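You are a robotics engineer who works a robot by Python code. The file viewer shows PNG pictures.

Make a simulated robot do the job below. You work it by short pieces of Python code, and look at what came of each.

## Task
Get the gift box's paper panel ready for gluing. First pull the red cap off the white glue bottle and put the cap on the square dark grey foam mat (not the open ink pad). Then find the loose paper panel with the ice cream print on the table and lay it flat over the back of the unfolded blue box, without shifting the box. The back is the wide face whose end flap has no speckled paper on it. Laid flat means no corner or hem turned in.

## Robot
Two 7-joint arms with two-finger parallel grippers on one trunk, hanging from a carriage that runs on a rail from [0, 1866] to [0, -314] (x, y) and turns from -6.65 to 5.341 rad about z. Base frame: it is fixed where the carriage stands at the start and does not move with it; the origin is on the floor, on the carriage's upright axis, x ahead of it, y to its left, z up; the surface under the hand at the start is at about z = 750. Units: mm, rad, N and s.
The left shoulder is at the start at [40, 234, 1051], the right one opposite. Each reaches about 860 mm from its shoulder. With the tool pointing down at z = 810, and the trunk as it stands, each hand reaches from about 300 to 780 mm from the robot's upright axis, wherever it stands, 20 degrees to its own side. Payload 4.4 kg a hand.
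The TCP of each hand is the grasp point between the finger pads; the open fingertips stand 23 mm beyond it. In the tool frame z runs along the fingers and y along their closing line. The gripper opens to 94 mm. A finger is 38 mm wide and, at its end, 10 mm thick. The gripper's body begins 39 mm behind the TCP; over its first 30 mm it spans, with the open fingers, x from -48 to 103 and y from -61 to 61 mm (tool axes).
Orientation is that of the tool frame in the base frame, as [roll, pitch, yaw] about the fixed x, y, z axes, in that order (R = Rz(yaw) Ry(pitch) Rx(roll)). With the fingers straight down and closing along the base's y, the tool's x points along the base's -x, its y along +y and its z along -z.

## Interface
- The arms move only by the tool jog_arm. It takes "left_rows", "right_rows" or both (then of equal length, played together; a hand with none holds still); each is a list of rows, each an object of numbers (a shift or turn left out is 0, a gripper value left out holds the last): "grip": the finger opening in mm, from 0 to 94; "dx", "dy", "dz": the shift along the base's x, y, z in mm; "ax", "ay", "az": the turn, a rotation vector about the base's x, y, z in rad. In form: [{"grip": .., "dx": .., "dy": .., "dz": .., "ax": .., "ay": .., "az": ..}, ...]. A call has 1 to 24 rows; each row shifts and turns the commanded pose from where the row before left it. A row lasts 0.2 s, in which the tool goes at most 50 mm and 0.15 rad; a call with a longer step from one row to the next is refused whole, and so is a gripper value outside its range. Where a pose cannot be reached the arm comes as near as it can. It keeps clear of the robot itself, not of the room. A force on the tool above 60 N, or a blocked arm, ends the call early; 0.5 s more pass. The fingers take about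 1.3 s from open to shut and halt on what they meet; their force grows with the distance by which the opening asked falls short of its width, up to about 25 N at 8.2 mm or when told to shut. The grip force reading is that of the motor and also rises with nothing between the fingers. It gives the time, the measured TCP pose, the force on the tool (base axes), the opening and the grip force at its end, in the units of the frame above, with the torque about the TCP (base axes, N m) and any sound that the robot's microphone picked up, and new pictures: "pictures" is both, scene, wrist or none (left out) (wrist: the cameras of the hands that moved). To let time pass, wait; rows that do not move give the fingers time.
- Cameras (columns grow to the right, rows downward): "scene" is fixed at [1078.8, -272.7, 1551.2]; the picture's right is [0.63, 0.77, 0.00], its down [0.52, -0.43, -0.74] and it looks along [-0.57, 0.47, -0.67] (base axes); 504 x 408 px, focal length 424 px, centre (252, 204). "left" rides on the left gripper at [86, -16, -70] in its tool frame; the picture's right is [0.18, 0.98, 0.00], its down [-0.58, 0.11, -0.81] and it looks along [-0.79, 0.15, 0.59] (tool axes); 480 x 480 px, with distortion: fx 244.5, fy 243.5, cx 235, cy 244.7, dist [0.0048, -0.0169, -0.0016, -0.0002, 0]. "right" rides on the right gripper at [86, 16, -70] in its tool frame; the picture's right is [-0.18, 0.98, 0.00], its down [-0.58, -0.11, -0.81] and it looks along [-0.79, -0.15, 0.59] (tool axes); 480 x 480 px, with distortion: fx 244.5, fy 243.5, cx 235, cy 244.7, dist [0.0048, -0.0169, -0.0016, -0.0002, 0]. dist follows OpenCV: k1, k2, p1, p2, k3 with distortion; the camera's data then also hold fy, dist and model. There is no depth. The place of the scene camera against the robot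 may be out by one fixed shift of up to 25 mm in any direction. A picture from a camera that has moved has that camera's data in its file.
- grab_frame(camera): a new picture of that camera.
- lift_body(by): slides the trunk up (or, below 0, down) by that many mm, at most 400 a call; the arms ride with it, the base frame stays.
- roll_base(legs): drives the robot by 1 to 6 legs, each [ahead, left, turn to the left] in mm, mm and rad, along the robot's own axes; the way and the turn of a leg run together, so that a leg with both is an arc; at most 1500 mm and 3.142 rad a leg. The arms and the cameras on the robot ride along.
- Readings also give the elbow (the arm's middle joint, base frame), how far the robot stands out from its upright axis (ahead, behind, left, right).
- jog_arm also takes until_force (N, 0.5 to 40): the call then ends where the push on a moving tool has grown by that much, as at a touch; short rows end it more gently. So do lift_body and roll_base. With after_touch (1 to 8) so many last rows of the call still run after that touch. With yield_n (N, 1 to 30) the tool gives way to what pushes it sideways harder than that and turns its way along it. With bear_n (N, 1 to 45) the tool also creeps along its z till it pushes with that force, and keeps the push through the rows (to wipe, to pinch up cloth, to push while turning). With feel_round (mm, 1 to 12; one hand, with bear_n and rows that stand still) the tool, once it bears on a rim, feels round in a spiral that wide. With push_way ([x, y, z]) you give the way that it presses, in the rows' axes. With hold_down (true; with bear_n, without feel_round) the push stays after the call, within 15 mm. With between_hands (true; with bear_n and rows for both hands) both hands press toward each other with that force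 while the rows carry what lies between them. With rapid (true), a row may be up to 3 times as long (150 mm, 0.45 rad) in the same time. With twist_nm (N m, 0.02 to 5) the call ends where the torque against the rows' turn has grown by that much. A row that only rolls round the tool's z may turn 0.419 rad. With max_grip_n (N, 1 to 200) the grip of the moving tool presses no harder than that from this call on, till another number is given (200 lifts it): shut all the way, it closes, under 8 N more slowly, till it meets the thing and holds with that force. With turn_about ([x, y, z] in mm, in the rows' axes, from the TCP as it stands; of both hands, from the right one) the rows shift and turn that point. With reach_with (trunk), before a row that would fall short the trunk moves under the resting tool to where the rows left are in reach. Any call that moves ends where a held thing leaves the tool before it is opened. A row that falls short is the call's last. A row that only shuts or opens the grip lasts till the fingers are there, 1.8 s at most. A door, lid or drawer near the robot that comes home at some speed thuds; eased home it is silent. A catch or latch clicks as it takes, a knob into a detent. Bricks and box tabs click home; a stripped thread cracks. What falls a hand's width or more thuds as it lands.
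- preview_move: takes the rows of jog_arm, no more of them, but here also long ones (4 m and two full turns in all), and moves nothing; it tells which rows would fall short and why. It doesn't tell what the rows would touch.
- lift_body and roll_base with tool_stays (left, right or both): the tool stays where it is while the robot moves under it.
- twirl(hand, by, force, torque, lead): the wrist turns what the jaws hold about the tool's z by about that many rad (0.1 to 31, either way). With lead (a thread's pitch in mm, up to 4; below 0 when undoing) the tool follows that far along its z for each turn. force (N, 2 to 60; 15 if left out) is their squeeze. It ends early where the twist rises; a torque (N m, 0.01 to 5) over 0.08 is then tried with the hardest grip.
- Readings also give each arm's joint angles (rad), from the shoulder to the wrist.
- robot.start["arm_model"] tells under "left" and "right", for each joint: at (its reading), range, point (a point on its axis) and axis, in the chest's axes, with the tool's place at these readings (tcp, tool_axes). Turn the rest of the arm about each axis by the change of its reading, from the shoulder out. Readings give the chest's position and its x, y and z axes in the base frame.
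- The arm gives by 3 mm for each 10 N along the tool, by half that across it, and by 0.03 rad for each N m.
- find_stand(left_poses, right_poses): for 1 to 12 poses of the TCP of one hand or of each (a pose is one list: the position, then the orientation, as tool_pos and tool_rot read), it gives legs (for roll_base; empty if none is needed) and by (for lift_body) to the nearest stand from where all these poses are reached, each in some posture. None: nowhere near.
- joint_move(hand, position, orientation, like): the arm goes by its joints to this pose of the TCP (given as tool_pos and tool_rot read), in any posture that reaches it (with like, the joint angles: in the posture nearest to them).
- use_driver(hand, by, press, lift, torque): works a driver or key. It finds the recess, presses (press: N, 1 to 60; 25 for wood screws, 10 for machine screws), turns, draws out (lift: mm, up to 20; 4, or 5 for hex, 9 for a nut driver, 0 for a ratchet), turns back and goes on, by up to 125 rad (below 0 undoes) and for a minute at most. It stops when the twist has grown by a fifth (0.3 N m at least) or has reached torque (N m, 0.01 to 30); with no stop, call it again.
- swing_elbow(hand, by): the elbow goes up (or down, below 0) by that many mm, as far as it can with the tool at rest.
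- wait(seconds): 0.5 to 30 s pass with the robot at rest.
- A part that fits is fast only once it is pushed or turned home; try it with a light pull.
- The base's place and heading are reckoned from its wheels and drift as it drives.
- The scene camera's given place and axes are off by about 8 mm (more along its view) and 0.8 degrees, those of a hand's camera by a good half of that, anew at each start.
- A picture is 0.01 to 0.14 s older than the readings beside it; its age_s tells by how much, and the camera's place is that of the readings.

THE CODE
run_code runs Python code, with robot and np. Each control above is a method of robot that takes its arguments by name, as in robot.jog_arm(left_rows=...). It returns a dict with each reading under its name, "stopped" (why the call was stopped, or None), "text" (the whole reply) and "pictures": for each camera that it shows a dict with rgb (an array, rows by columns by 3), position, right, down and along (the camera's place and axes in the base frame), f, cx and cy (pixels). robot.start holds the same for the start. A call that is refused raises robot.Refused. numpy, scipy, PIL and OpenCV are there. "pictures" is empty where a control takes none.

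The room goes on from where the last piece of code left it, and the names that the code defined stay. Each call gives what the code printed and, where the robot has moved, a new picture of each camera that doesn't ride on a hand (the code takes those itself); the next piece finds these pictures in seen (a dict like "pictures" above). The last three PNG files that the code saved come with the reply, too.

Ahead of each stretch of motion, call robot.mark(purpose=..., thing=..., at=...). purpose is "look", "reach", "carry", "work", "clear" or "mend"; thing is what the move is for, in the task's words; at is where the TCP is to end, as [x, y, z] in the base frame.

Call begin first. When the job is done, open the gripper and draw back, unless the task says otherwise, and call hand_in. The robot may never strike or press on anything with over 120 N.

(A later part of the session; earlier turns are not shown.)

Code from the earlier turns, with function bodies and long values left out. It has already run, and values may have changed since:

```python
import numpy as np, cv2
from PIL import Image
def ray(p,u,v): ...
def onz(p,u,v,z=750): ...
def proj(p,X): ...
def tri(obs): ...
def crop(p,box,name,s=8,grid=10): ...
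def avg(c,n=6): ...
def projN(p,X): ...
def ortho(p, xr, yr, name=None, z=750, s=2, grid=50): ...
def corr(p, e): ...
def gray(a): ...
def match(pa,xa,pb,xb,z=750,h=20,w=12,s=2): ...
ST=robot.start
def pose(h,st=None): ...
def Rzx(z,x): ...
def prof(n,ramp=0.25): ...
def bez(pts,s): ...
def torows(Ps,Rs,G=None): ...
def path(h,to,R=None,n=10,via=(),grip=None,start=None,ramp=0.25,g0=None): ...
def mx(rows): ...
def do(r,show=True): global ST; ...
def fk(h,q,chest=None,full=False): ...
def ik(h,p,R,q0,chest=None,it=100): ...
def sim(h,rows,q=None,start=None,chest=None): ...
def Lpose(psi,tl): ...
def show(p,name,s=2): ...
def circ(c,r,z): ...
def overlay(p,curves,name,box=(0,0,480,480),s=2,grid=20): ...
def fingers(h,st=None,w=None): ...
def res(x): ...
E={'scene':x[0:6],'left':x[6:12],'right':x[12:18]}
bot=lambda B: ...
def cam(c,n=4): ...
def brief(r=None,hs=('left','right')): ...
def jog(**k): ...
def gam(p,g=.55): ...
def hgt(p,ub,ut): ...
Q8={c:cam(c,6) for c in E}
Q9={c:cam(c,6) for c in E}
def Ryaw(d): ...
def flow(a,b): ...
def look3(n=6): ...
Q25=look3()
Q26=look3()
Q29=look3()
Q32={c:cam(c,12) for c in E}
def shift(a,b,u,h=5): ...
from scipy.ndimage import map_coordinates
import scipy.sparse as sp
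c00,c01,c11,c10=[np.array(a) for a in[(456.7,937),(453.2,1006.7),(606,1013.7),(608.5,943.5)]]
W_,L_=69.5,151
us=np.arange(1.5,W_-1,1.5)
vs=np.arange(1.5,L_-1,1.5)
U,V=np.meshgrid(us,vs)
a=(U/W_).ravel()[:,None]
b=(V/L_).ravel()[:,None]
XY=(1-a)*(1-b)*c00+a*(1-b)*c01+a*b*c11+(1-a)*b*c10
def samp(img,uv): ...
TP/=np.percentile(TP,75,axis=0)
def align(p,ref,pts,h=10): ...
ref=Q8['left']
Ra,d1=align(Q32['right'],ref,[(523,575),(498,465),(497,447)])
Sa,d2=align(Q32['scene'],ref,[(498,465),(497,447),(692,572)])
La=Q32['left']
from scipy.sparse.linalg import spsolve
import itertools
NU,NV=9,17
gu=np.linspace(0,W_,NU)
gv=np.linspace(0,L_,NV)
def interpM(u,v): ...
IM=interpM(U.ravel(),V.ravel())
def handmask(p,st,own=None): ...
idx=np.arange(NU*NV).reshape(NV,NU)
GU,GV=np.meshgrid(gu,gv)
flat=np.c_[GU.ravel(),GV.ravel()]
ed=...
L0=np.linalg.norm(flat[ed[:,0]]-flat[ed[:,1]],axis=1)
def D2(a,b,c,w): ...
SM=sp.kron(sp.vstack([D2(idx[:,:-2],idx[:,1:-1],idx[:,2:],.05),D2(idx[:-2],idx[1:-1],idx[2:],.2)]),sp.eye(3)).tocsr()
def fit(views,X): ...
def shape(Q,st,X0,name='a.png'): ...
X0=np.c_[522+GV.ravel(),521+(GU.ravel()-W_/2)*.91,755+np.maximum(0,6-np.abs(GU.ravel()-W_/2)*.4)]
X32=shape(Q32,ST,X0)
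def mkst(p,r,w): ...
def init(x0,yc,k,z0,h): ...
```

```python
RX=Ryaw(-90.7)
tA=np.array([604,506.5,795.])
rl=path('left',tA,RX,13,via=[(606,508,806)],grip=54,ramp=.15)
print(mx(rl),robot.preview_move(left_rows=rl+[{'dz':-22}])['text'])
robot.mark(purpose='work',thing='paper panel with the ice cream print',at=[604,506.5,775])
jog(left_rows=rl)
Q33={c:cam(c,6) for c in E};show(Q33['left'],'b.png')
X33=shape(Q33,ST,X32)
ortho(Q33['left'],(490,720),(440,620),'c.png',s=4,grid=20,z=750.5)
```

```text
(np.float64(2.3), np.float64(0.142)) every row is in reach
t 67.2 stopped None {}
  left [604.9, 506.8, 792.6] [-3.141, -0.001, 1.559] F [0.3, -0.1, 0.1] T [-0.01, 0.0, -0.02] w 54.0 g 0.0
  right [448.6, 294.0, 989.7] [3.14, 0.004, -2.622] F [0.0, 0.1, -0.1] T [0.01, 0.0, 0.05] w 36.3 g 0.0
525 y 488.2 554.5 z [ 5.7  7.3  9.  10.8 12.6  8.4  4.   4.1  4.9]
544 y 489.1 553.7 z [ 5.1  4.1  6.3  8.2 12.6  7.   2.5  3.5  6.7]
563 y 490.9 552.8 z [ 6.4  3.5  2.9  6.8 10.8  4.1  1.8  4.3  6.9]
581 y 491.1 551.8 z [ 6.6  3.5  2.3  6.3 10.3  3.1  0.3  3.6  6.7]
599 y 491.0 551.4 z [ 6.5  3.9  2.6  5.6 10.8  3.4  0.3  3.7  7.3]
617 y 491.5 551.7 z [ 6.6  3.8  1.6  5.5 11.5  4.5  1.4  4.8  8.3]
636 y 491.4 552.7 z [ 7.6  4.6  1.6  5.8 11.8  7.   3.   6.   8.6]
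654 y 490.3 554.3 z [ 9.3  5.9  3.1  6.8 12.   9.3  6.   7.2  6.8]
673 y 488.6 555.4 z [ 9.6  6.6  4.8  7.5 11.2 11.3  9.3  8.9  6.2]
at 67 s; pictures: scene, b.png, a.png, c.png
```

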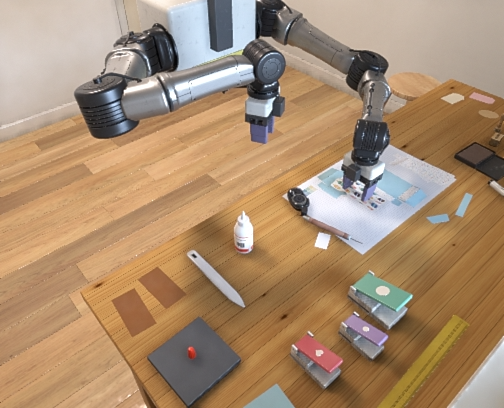

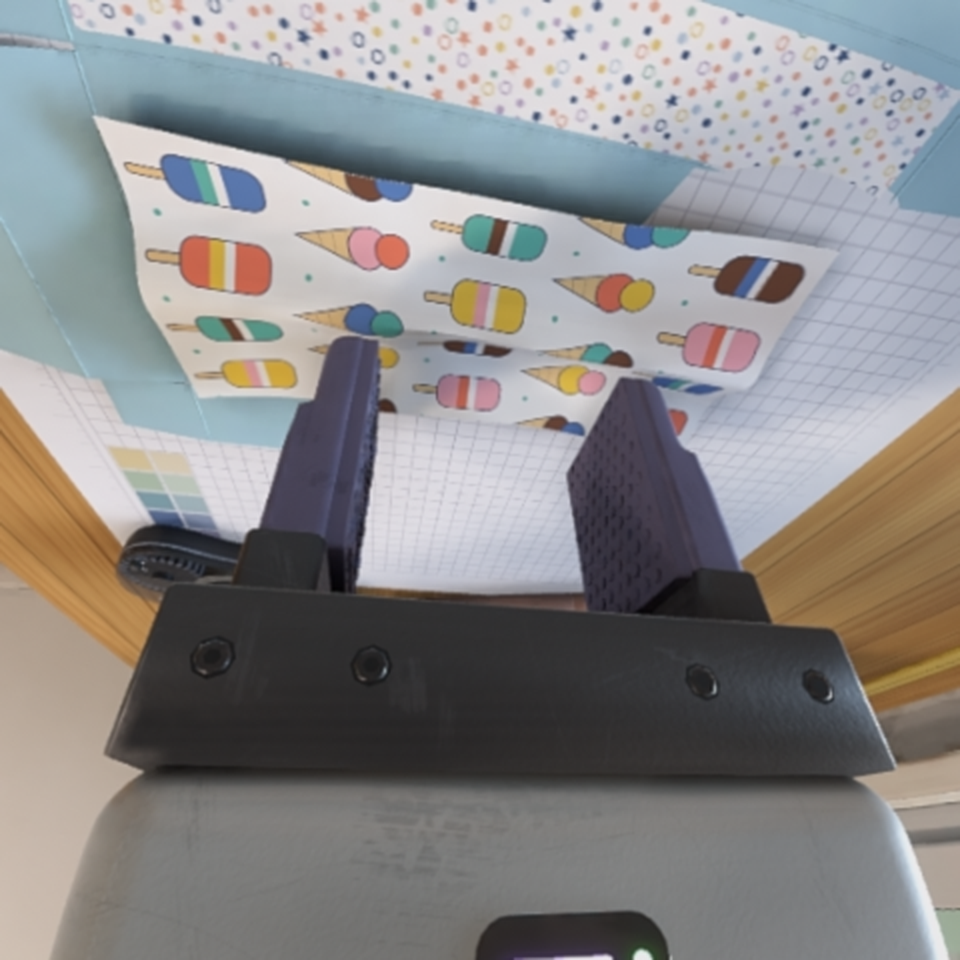

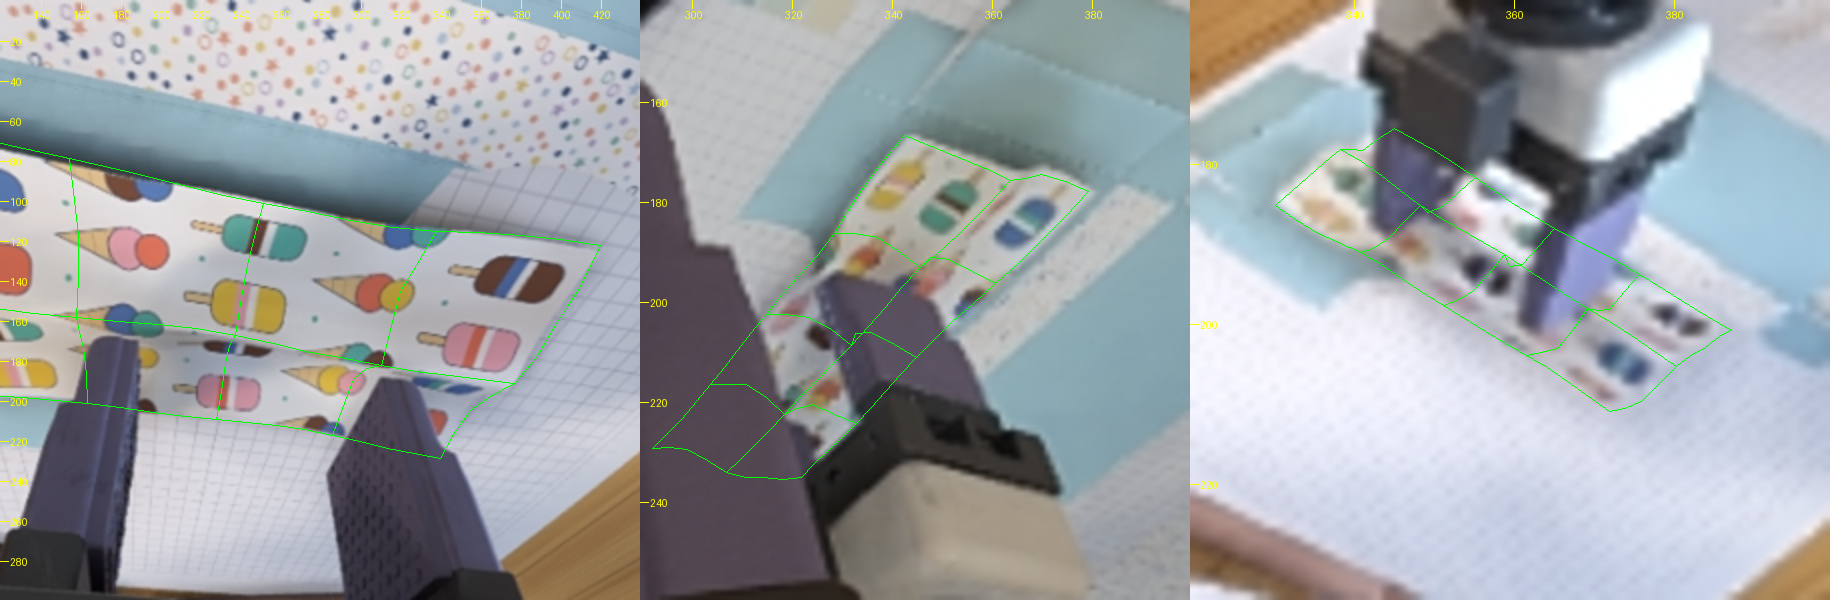

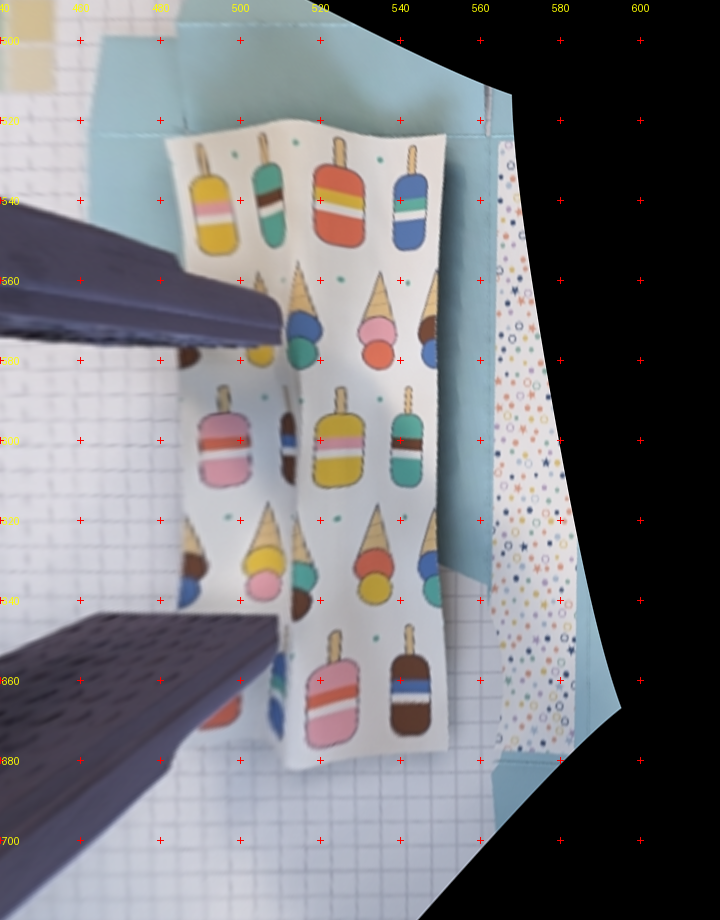

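```python
jog(left_rows=[{'dz':-d} for d in(4,4,3,3,2,2,1.5,1,1)],until_force=6)
def look4(X0):
    Q={c:cam(c,6) for c in E};show(Q['left'],'b.png')
    X=shape(Q,ST,X0)
    ortho(Q['left'],(490,720),(440,620),'c.png',s=4,grid=20,z=750.5);return Q,X
Q34,X34=look4(init(524,523,.97,752,1))
```

```text
t 69.2 stopped None {}
  left [604.5, 507.0, 775.1] [3.139, 0.001, 1.562] F [-0.2, -0.3, 4.1] T [0.04, 0.0, -0.01] w 54.0 g 0.1
  right [448.9, 294.0, 989.9] [3.14, 0.004, -2.622] F [0.2, 0.7, -0.5] T [0.0, 0.0, 0.02] w 36.3 g 0.1
525 y 490.4 553.5 z [ 2.8  3.5  3.4  3.9  4.2  2.8  0.7  6.6 14.3]
543 y 489.8 552.4 z [ 1.7  1.9  1.5  2.8  4.5  2.2  0.4  7.5 15.6]
562 y 489.7 551.4 z [ 0.8  1.7  1.3  1.5  2.   0.7  1.3  8.8 16.2]
580 y 489.7 551.8 z [ 0.1  2.9  2.3  0.9 -0.2  0.2  0.7  8.1 15.7]
598 y 489.8 551.0 z [ 0.1  3.4  2.   0.8  0.2  0.2  0.9  7.6 16. ]
616 y 489.2 551.0 z [-0.4  1.5  0.  -0.4  0.3 -0.8  2.2  8.8 16.6]
634 y 488.6 552.5 z [-0.9 -0.3 -0.7 -0.5  0.3 -0.6  3.3 10.2 16.2]
653 y 487.7 554.5 z [ 2.6  2.4  1.8  3.   3.9  3.9  5.7 10.6 14.5]
670 y 487.2 555.8 z [ 9.1  8.5  7.2  9.6 10.6 10.6 10.9 13.2 12.3]
at 69 s; pictures: scene, b.png, a.png, c.png
```

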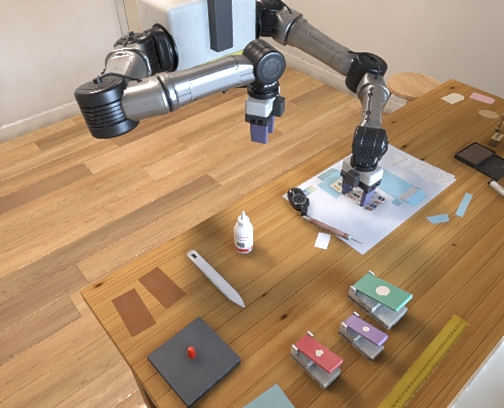

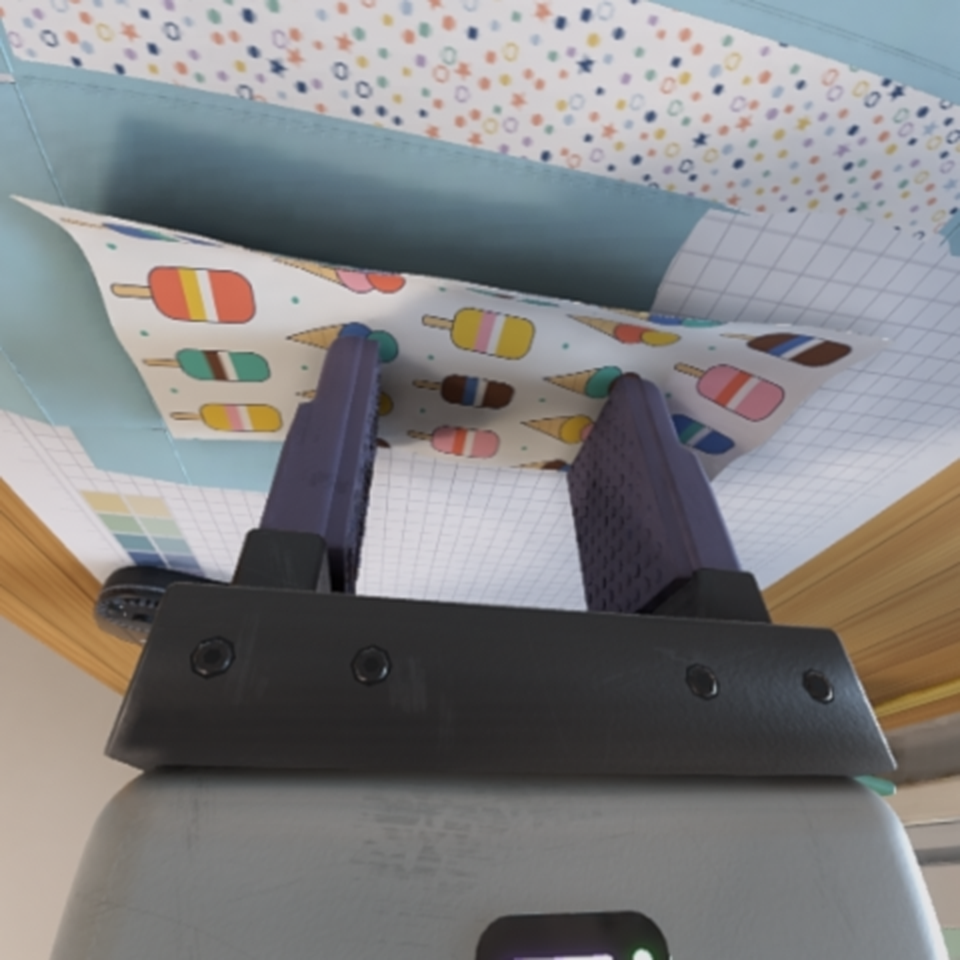

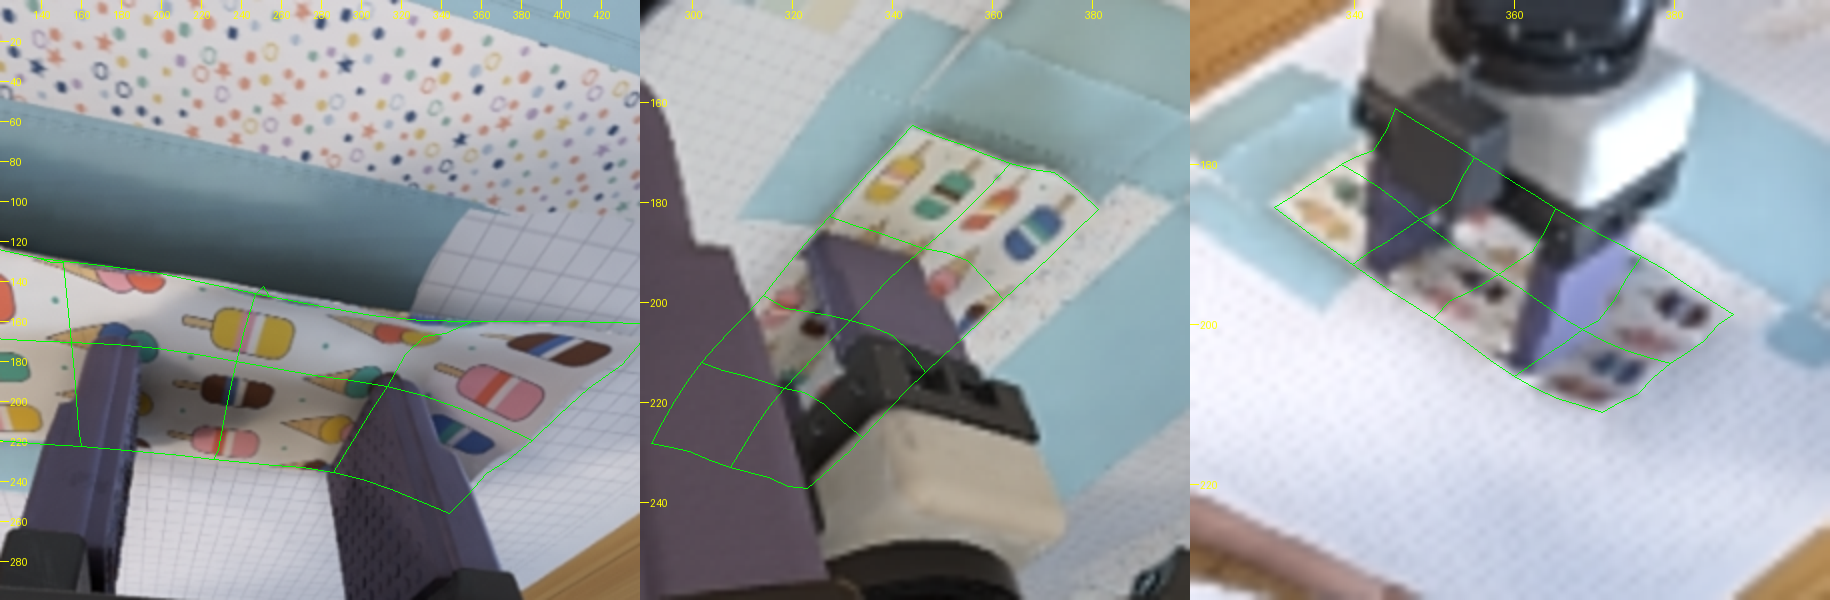

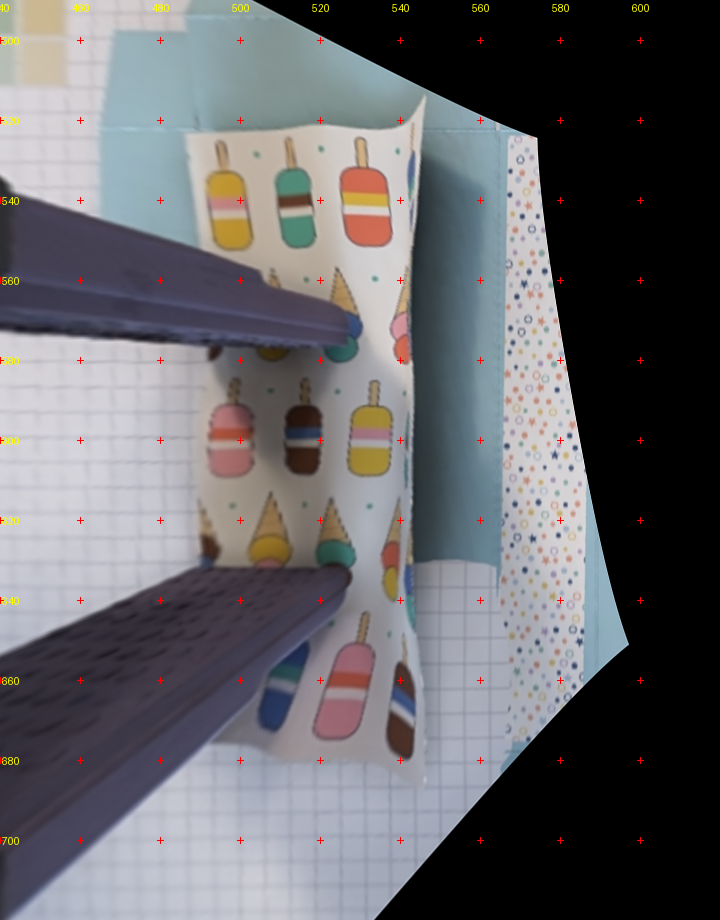

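```python
robot.mark(purpose='work',thing='paper panel with the ice cream print',at=[605,541,775])
jog(left_rows=[{'dz':3},{'dz':6},{'dz':7,'dy':1},{'dz':5,'dy':5},{'dz':2,'dy':9},{'dy':9},{'dy':5}])
Q35,X35=look4(X34)
def boxcheck(Q):
    print({nm:shift(Q9['scene']['rgb'],Q['scene']['rgb'],u).tolist() for nm,u in dict(flapA=(318,177),side=(318,185),frontfar2=(413,206),dust=(398,205),sheet1=(362,253),sheet2=(283,196)).items()})
boxcheck(Q34);boxcheck(Q35)
```

```text
t 71.2 stopped None {}
  left [603.3, 536.3, 795.9] [3.141, 0.001, 1.562] F [-0.2, -0.8, -0.4] T [0.0, 0.05, 0.02] w 54.0 g 0.0
  right [448.5, 293.9, 989.7] [3.14, 0.004, -2.622] F [-0.1, 0.0, -0.6] T [0.0, 0.01, 0.03] w 36.3 g 0.1
524 y 490.9 556.9 z [3.9 4.8 4.8 5.2 6.  4.  2.1 5.2 9.5]
543 y 490.1 554.1 z [ 4.8  3.2  3.1  4.1  6.5  3.6  1.   5.9 12.8]
561 y 490.9 550.1 z [ 7.6  3.9  2.   4.6  6.6  2.8  1.8  9.3 16.6]
579 y 492.0 549.4 z [ 8.4  4.   0.4  3.   5.7  1.1  3.4 11.6 18.2]
597 y 491.8 550.1 z [ 8.4  4.3 -0.1  1.8  4.9  1.2  2.6  9.7 17.2]
616 y 490.7 550.4 z [ 7.8  3.   0.2  1.8  5.6  1.3  2.   7.8 15.2]
634 y 490.0 552.0 z [ 8.3  2.8  0.4  1.9  5.7  2.6  3.4  8.2 13.7]
653 y 489.7 554.0 z [11.   5.8  1.8  3.8  6.3  5.9  6.2  9.  14. ]
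671 y 489.3 554.4 z [14.3  8.4  3.9  4.9  6.8  8.5 10.7 12.2 15. ]
{'flapA': [0.12, -0.04], 'side': [-0.07, 0.22], 'frontfar2': [-0.19, -0.15], 'dust': [-0.11, 0.18], 'sheet1': [-0.04, 0.01], 'sheet2': [0.01, 0.01]}
{'flapA': [-0.08, 0.05], 'side': [-0.01, 0.13], 'frontfar2': [-0.04, -0.21], 'dust': [0.01, -0.12], 'sheet1': [-0.05, 0.0], 'sheet2': [-0.01, 0.0]}
at 71 s; pictures: scene, b.png, a.png, c.png
```

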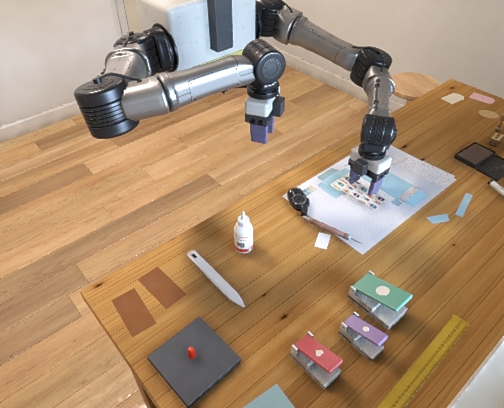

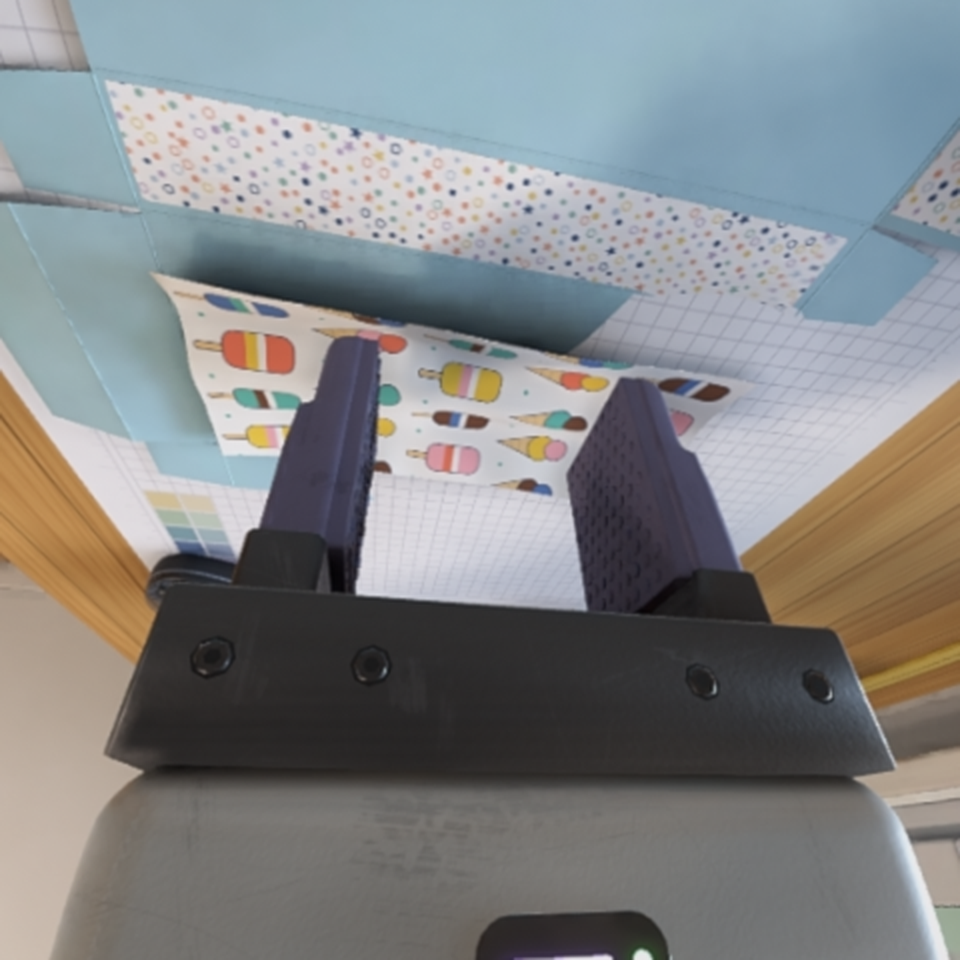

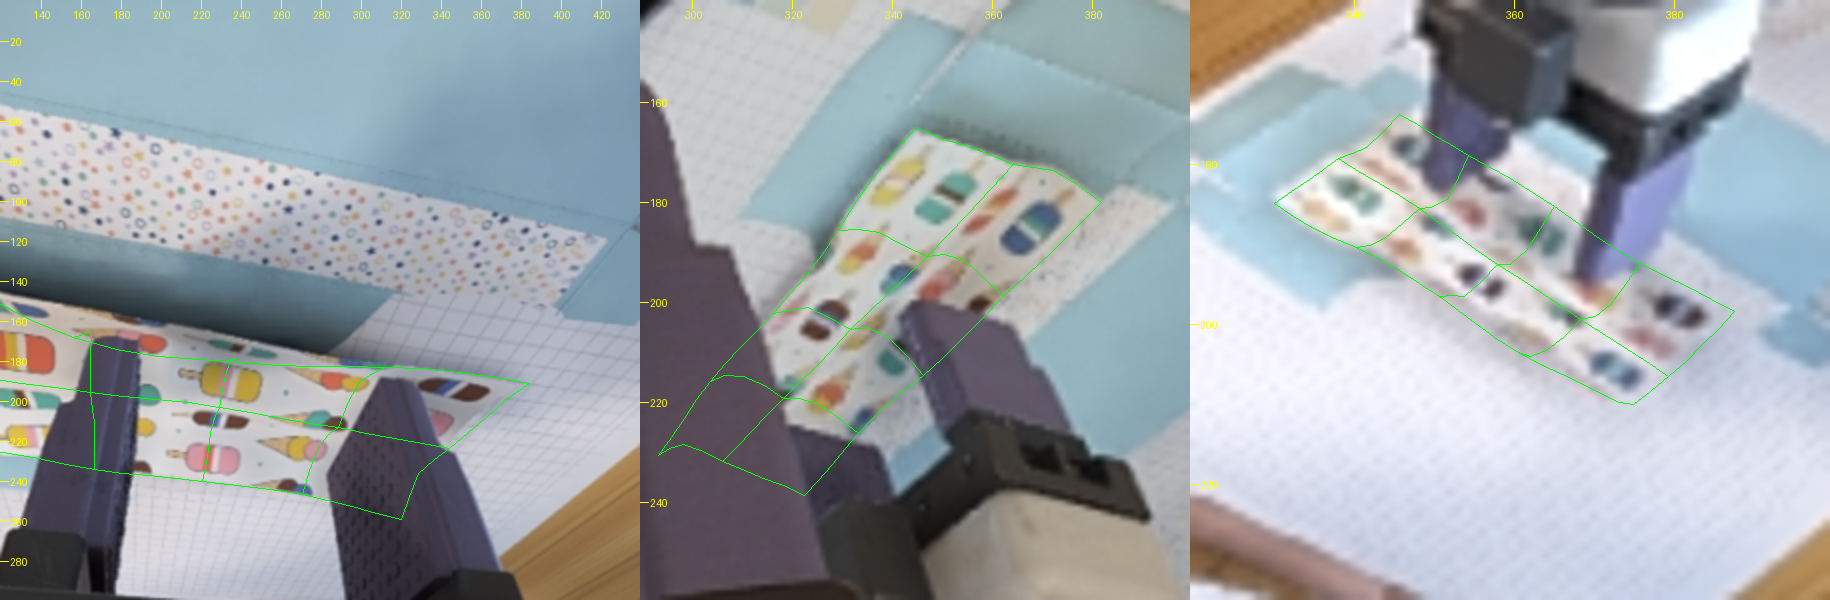

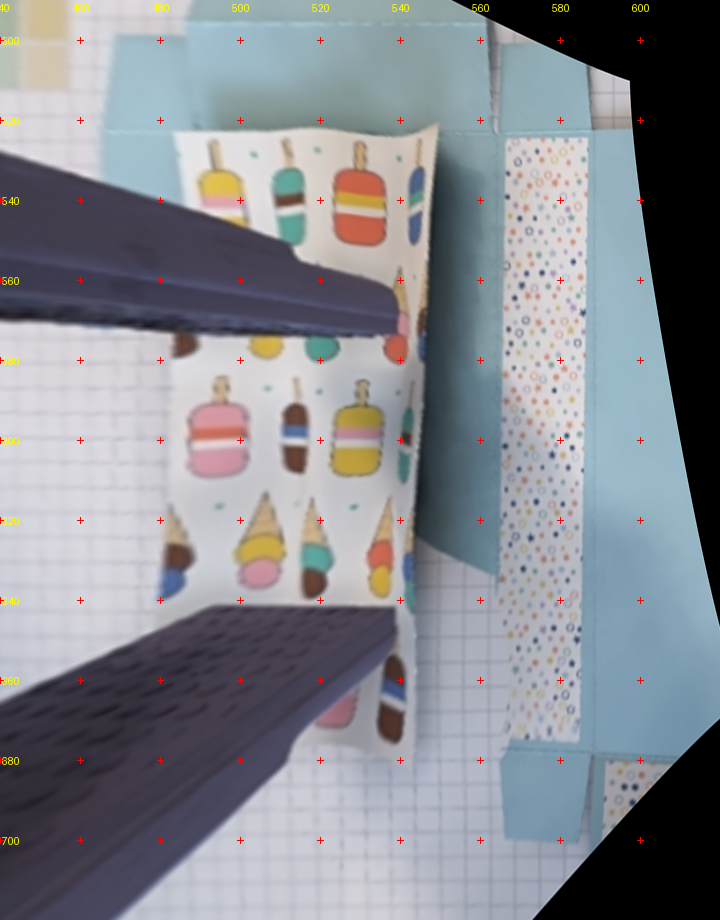

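```python
jog(left_rows=[{'dz':-4,'dy':1.5},{'dz':-4,'dy':1.2},{'dz':-3.5,'dy':.8},{'dz':-3,'dy':1.2,'dx':.8},{'dz':-2.5,'dy':1,'dx':1},{'dz':-2,'dy':.5,'dx':.7},{'dz':-1.7},{'dz':-1.3},{'dz':-1}],until_force=6)
Q36,X36=look4(init(525,524,.97,752,1));boxcheck(Q36)
```

```text
t 73.3 stopped None {}
  left [607.4, 540.3, 774.0] [3.141, 0.003, 1.562] F [-0.2, 0.0, 4.5] T [-0.04, 0.02, 0.01] w 54.0 g 0.3
  right [448.9, 293.8, 989.9] [3.14, 0.004, -2.622] F [0.8, 0.4, 0.0] T [0.01, -0.02, 0.0] w 36.3 g 0.1
529 y 498.9 549.8 z [ 2.7 -4.2 -2.3  2.9  9.4 14.2 14.6 10.3  2.5]
548 y 493.6 550.5 z [ 6.3  0.6 -0.7  2.9  7.5  8.4  5.5  2.2 -4.1]
565 y 491.1 551.6 z [ 9.8  5.9  2.1 -0.9  2.2  3.6  1.2 -3.4 -9.9]
582 y 490.2 552.0 z [ 10.1   4.9   2.4  -3.   -0.2  -0.   -0.2  -5.3 -11.9]
600 y 493.7 552.1 z [ 14.1   9.7   2.4  -1.4   2.2  -1.7   0.3  -5.6 -10.1]
619 y 493.4 551.0 z [14.9  8.   2.  -0.9  1.5  1.3 -2.7 -6.8 -3.5]
638 y 492.8 551.2 z [15.8  8.6  3.1  0.2 -0.4  0.7 -3.2 -4.4  1. ]
656 y 491.2 554.6 z [17.4 12.4  5.5  1.7  2.9  1.8  1.4 -0.9  2.7]
674 y 490.4 556.7 z [20.4 15.2  9.2  7.6  8.4  7.6  7.   5.5  4.7]
{'flapA': [0.08, -0.02], 'side': [-0.01, 0.23], 'frontfar2': [-0.18, -0.06], 'dust': [0.14, -0.01], 'sheet1': [-0.04, -0.03], 'sheet2': [-0.01, -0.01]}
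at 73 s; pictures: scene, b.png, a.png, c.png
```

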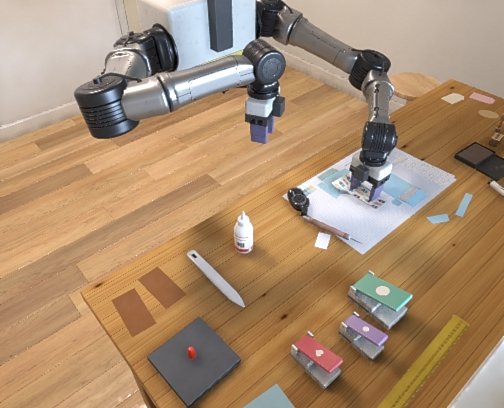

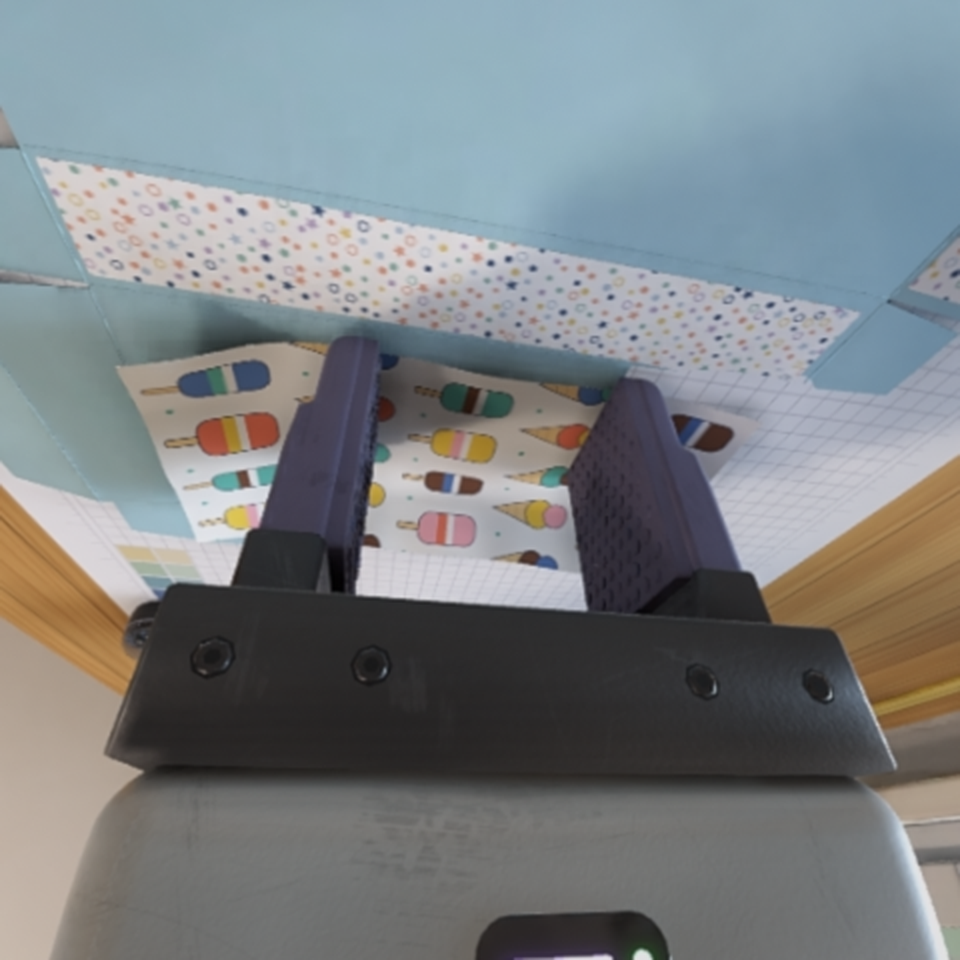

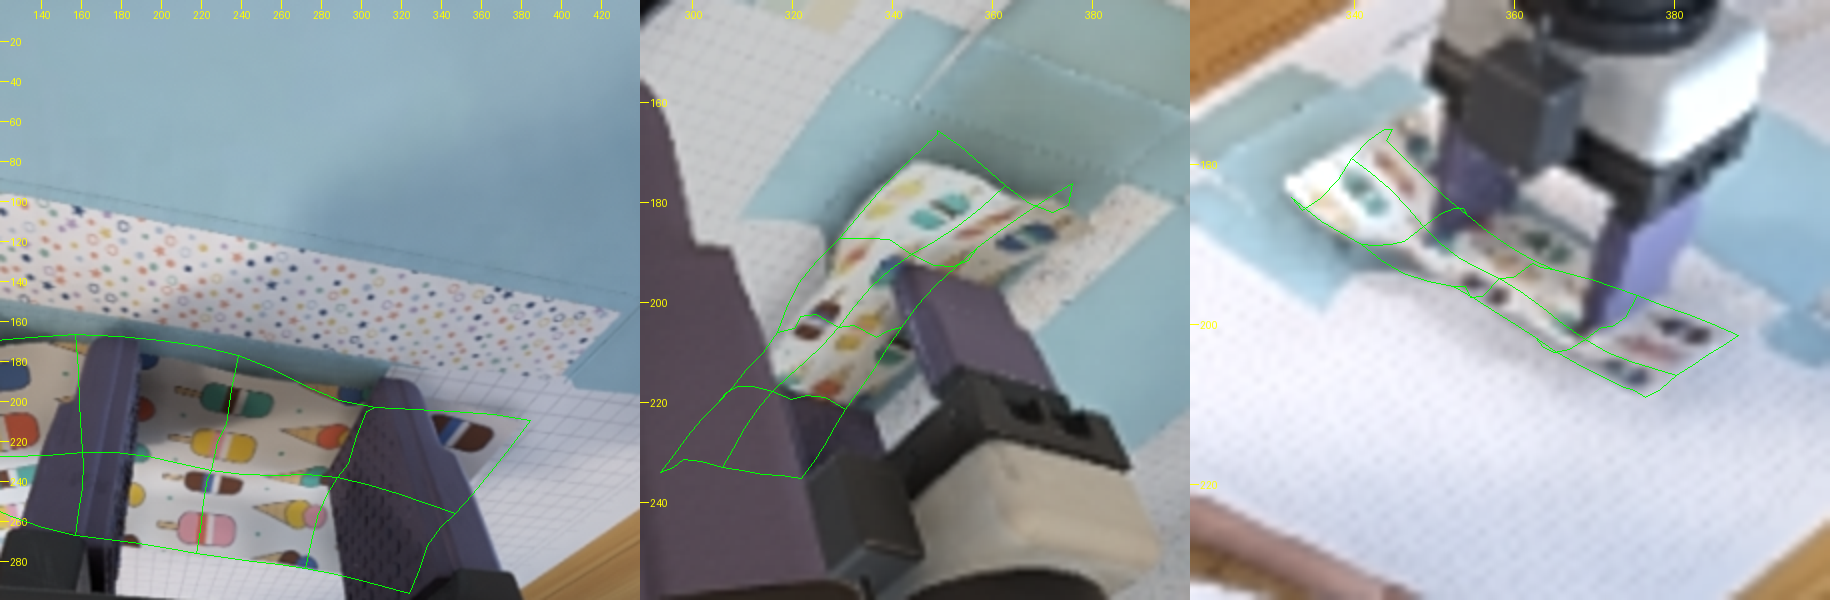

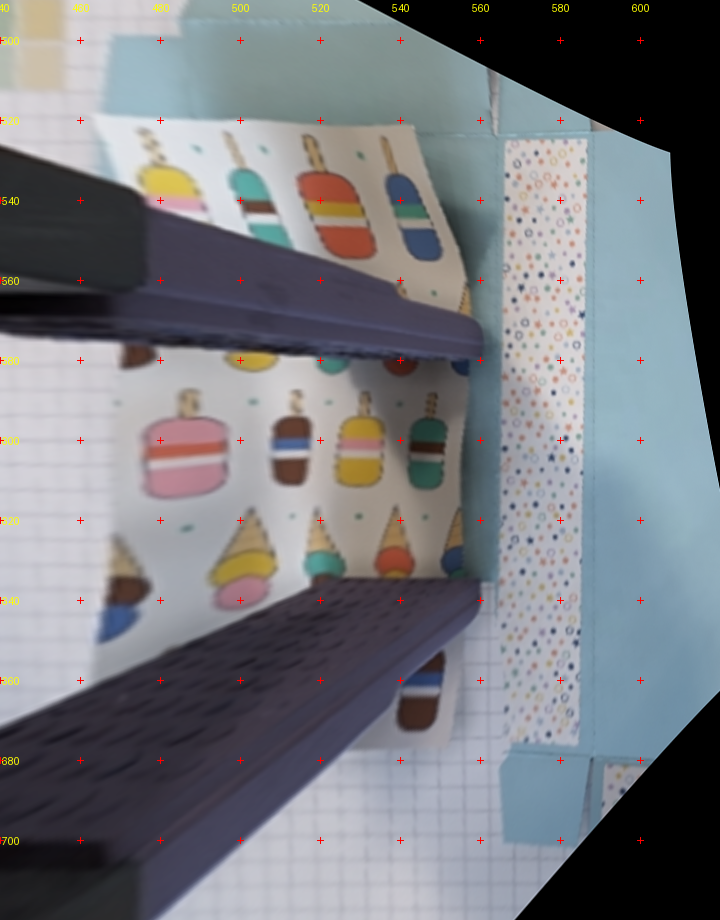

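```python
jog(left_rows=[{'dz':3},{'dz':6},{'dz':8,'dy':-1},{'dz':7,'dy':-5},{'dz':4,'dy':-7},{'dz':1,'dy':-4}])
Q37,X37=look4(init(525,524,.95,753,3));boxcheck(Q37)
```

```text
t 75.0 stopped None {}
  left [606.8, 524.7, 801.3] [3.141, 0.001, 1.562] F [-0.3, -0.7, -0.1] T [0.02, -0.02, -0.01] w 54.0 g 0.0
  right [448.7, 293.8, 989.8] [3.14, 0.004, -2.622] F [0.0, -0.5, 0.5] T [-0.03, 0.0, 0.01] w 36.3 g 0.1
526 y 489.2 554.5 z [ 9.2  7.6  6.9  7.1  6.9  4.9  2.8  5.4 10.9]
545 y 488.7 554.2 z [ 8.5  5.9  5.2  5.2  7.6  3.8  1.8  4.2 10.4]
563 y 490.2 555.3 z [10.6  6.4  3.3  5.4  6.6  2.7  1.2  3.7  8.3]
581 y 491.8 553.0 z [11.3  5.7  1.6  4.3  6.2  2.2  1.   5.6 11.7]
600 y 494.0 548.1 z [13.1  5.9  0.8  2.4  5.7  2.   1.5  8.2 16.6]
618 y 494.1 549.7 z [13.2  7.4  1.5  2.   6.1  1.8  1.6  7.6 14.8]
636 y 491.6 552.1 z [10.6  5.4  1.3  2.1  6.   3.2  1.6  6.8  7.3]
655 y 489.9 548.6 z [11.1  6.2  1.8  3.1  6.   7.   5.   5.8 -1.5]
674 y 489.3 546.8 z [13.   8.1  3.6  3.9  6.3  9.8 10.2  5.  -3.9]
{'flapA': [-0.03, 0.0], 'side': [-0.07, 0.15], 'frontfar2': [-0.19, -0.13], 'dust': [-0.05, -0.11], 'sheet1': [-0.05, -0.0], 'sheet2': [-0.0, 0.0]}
at 75 s; pictures: scene, b.png, a.png, c.png
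```

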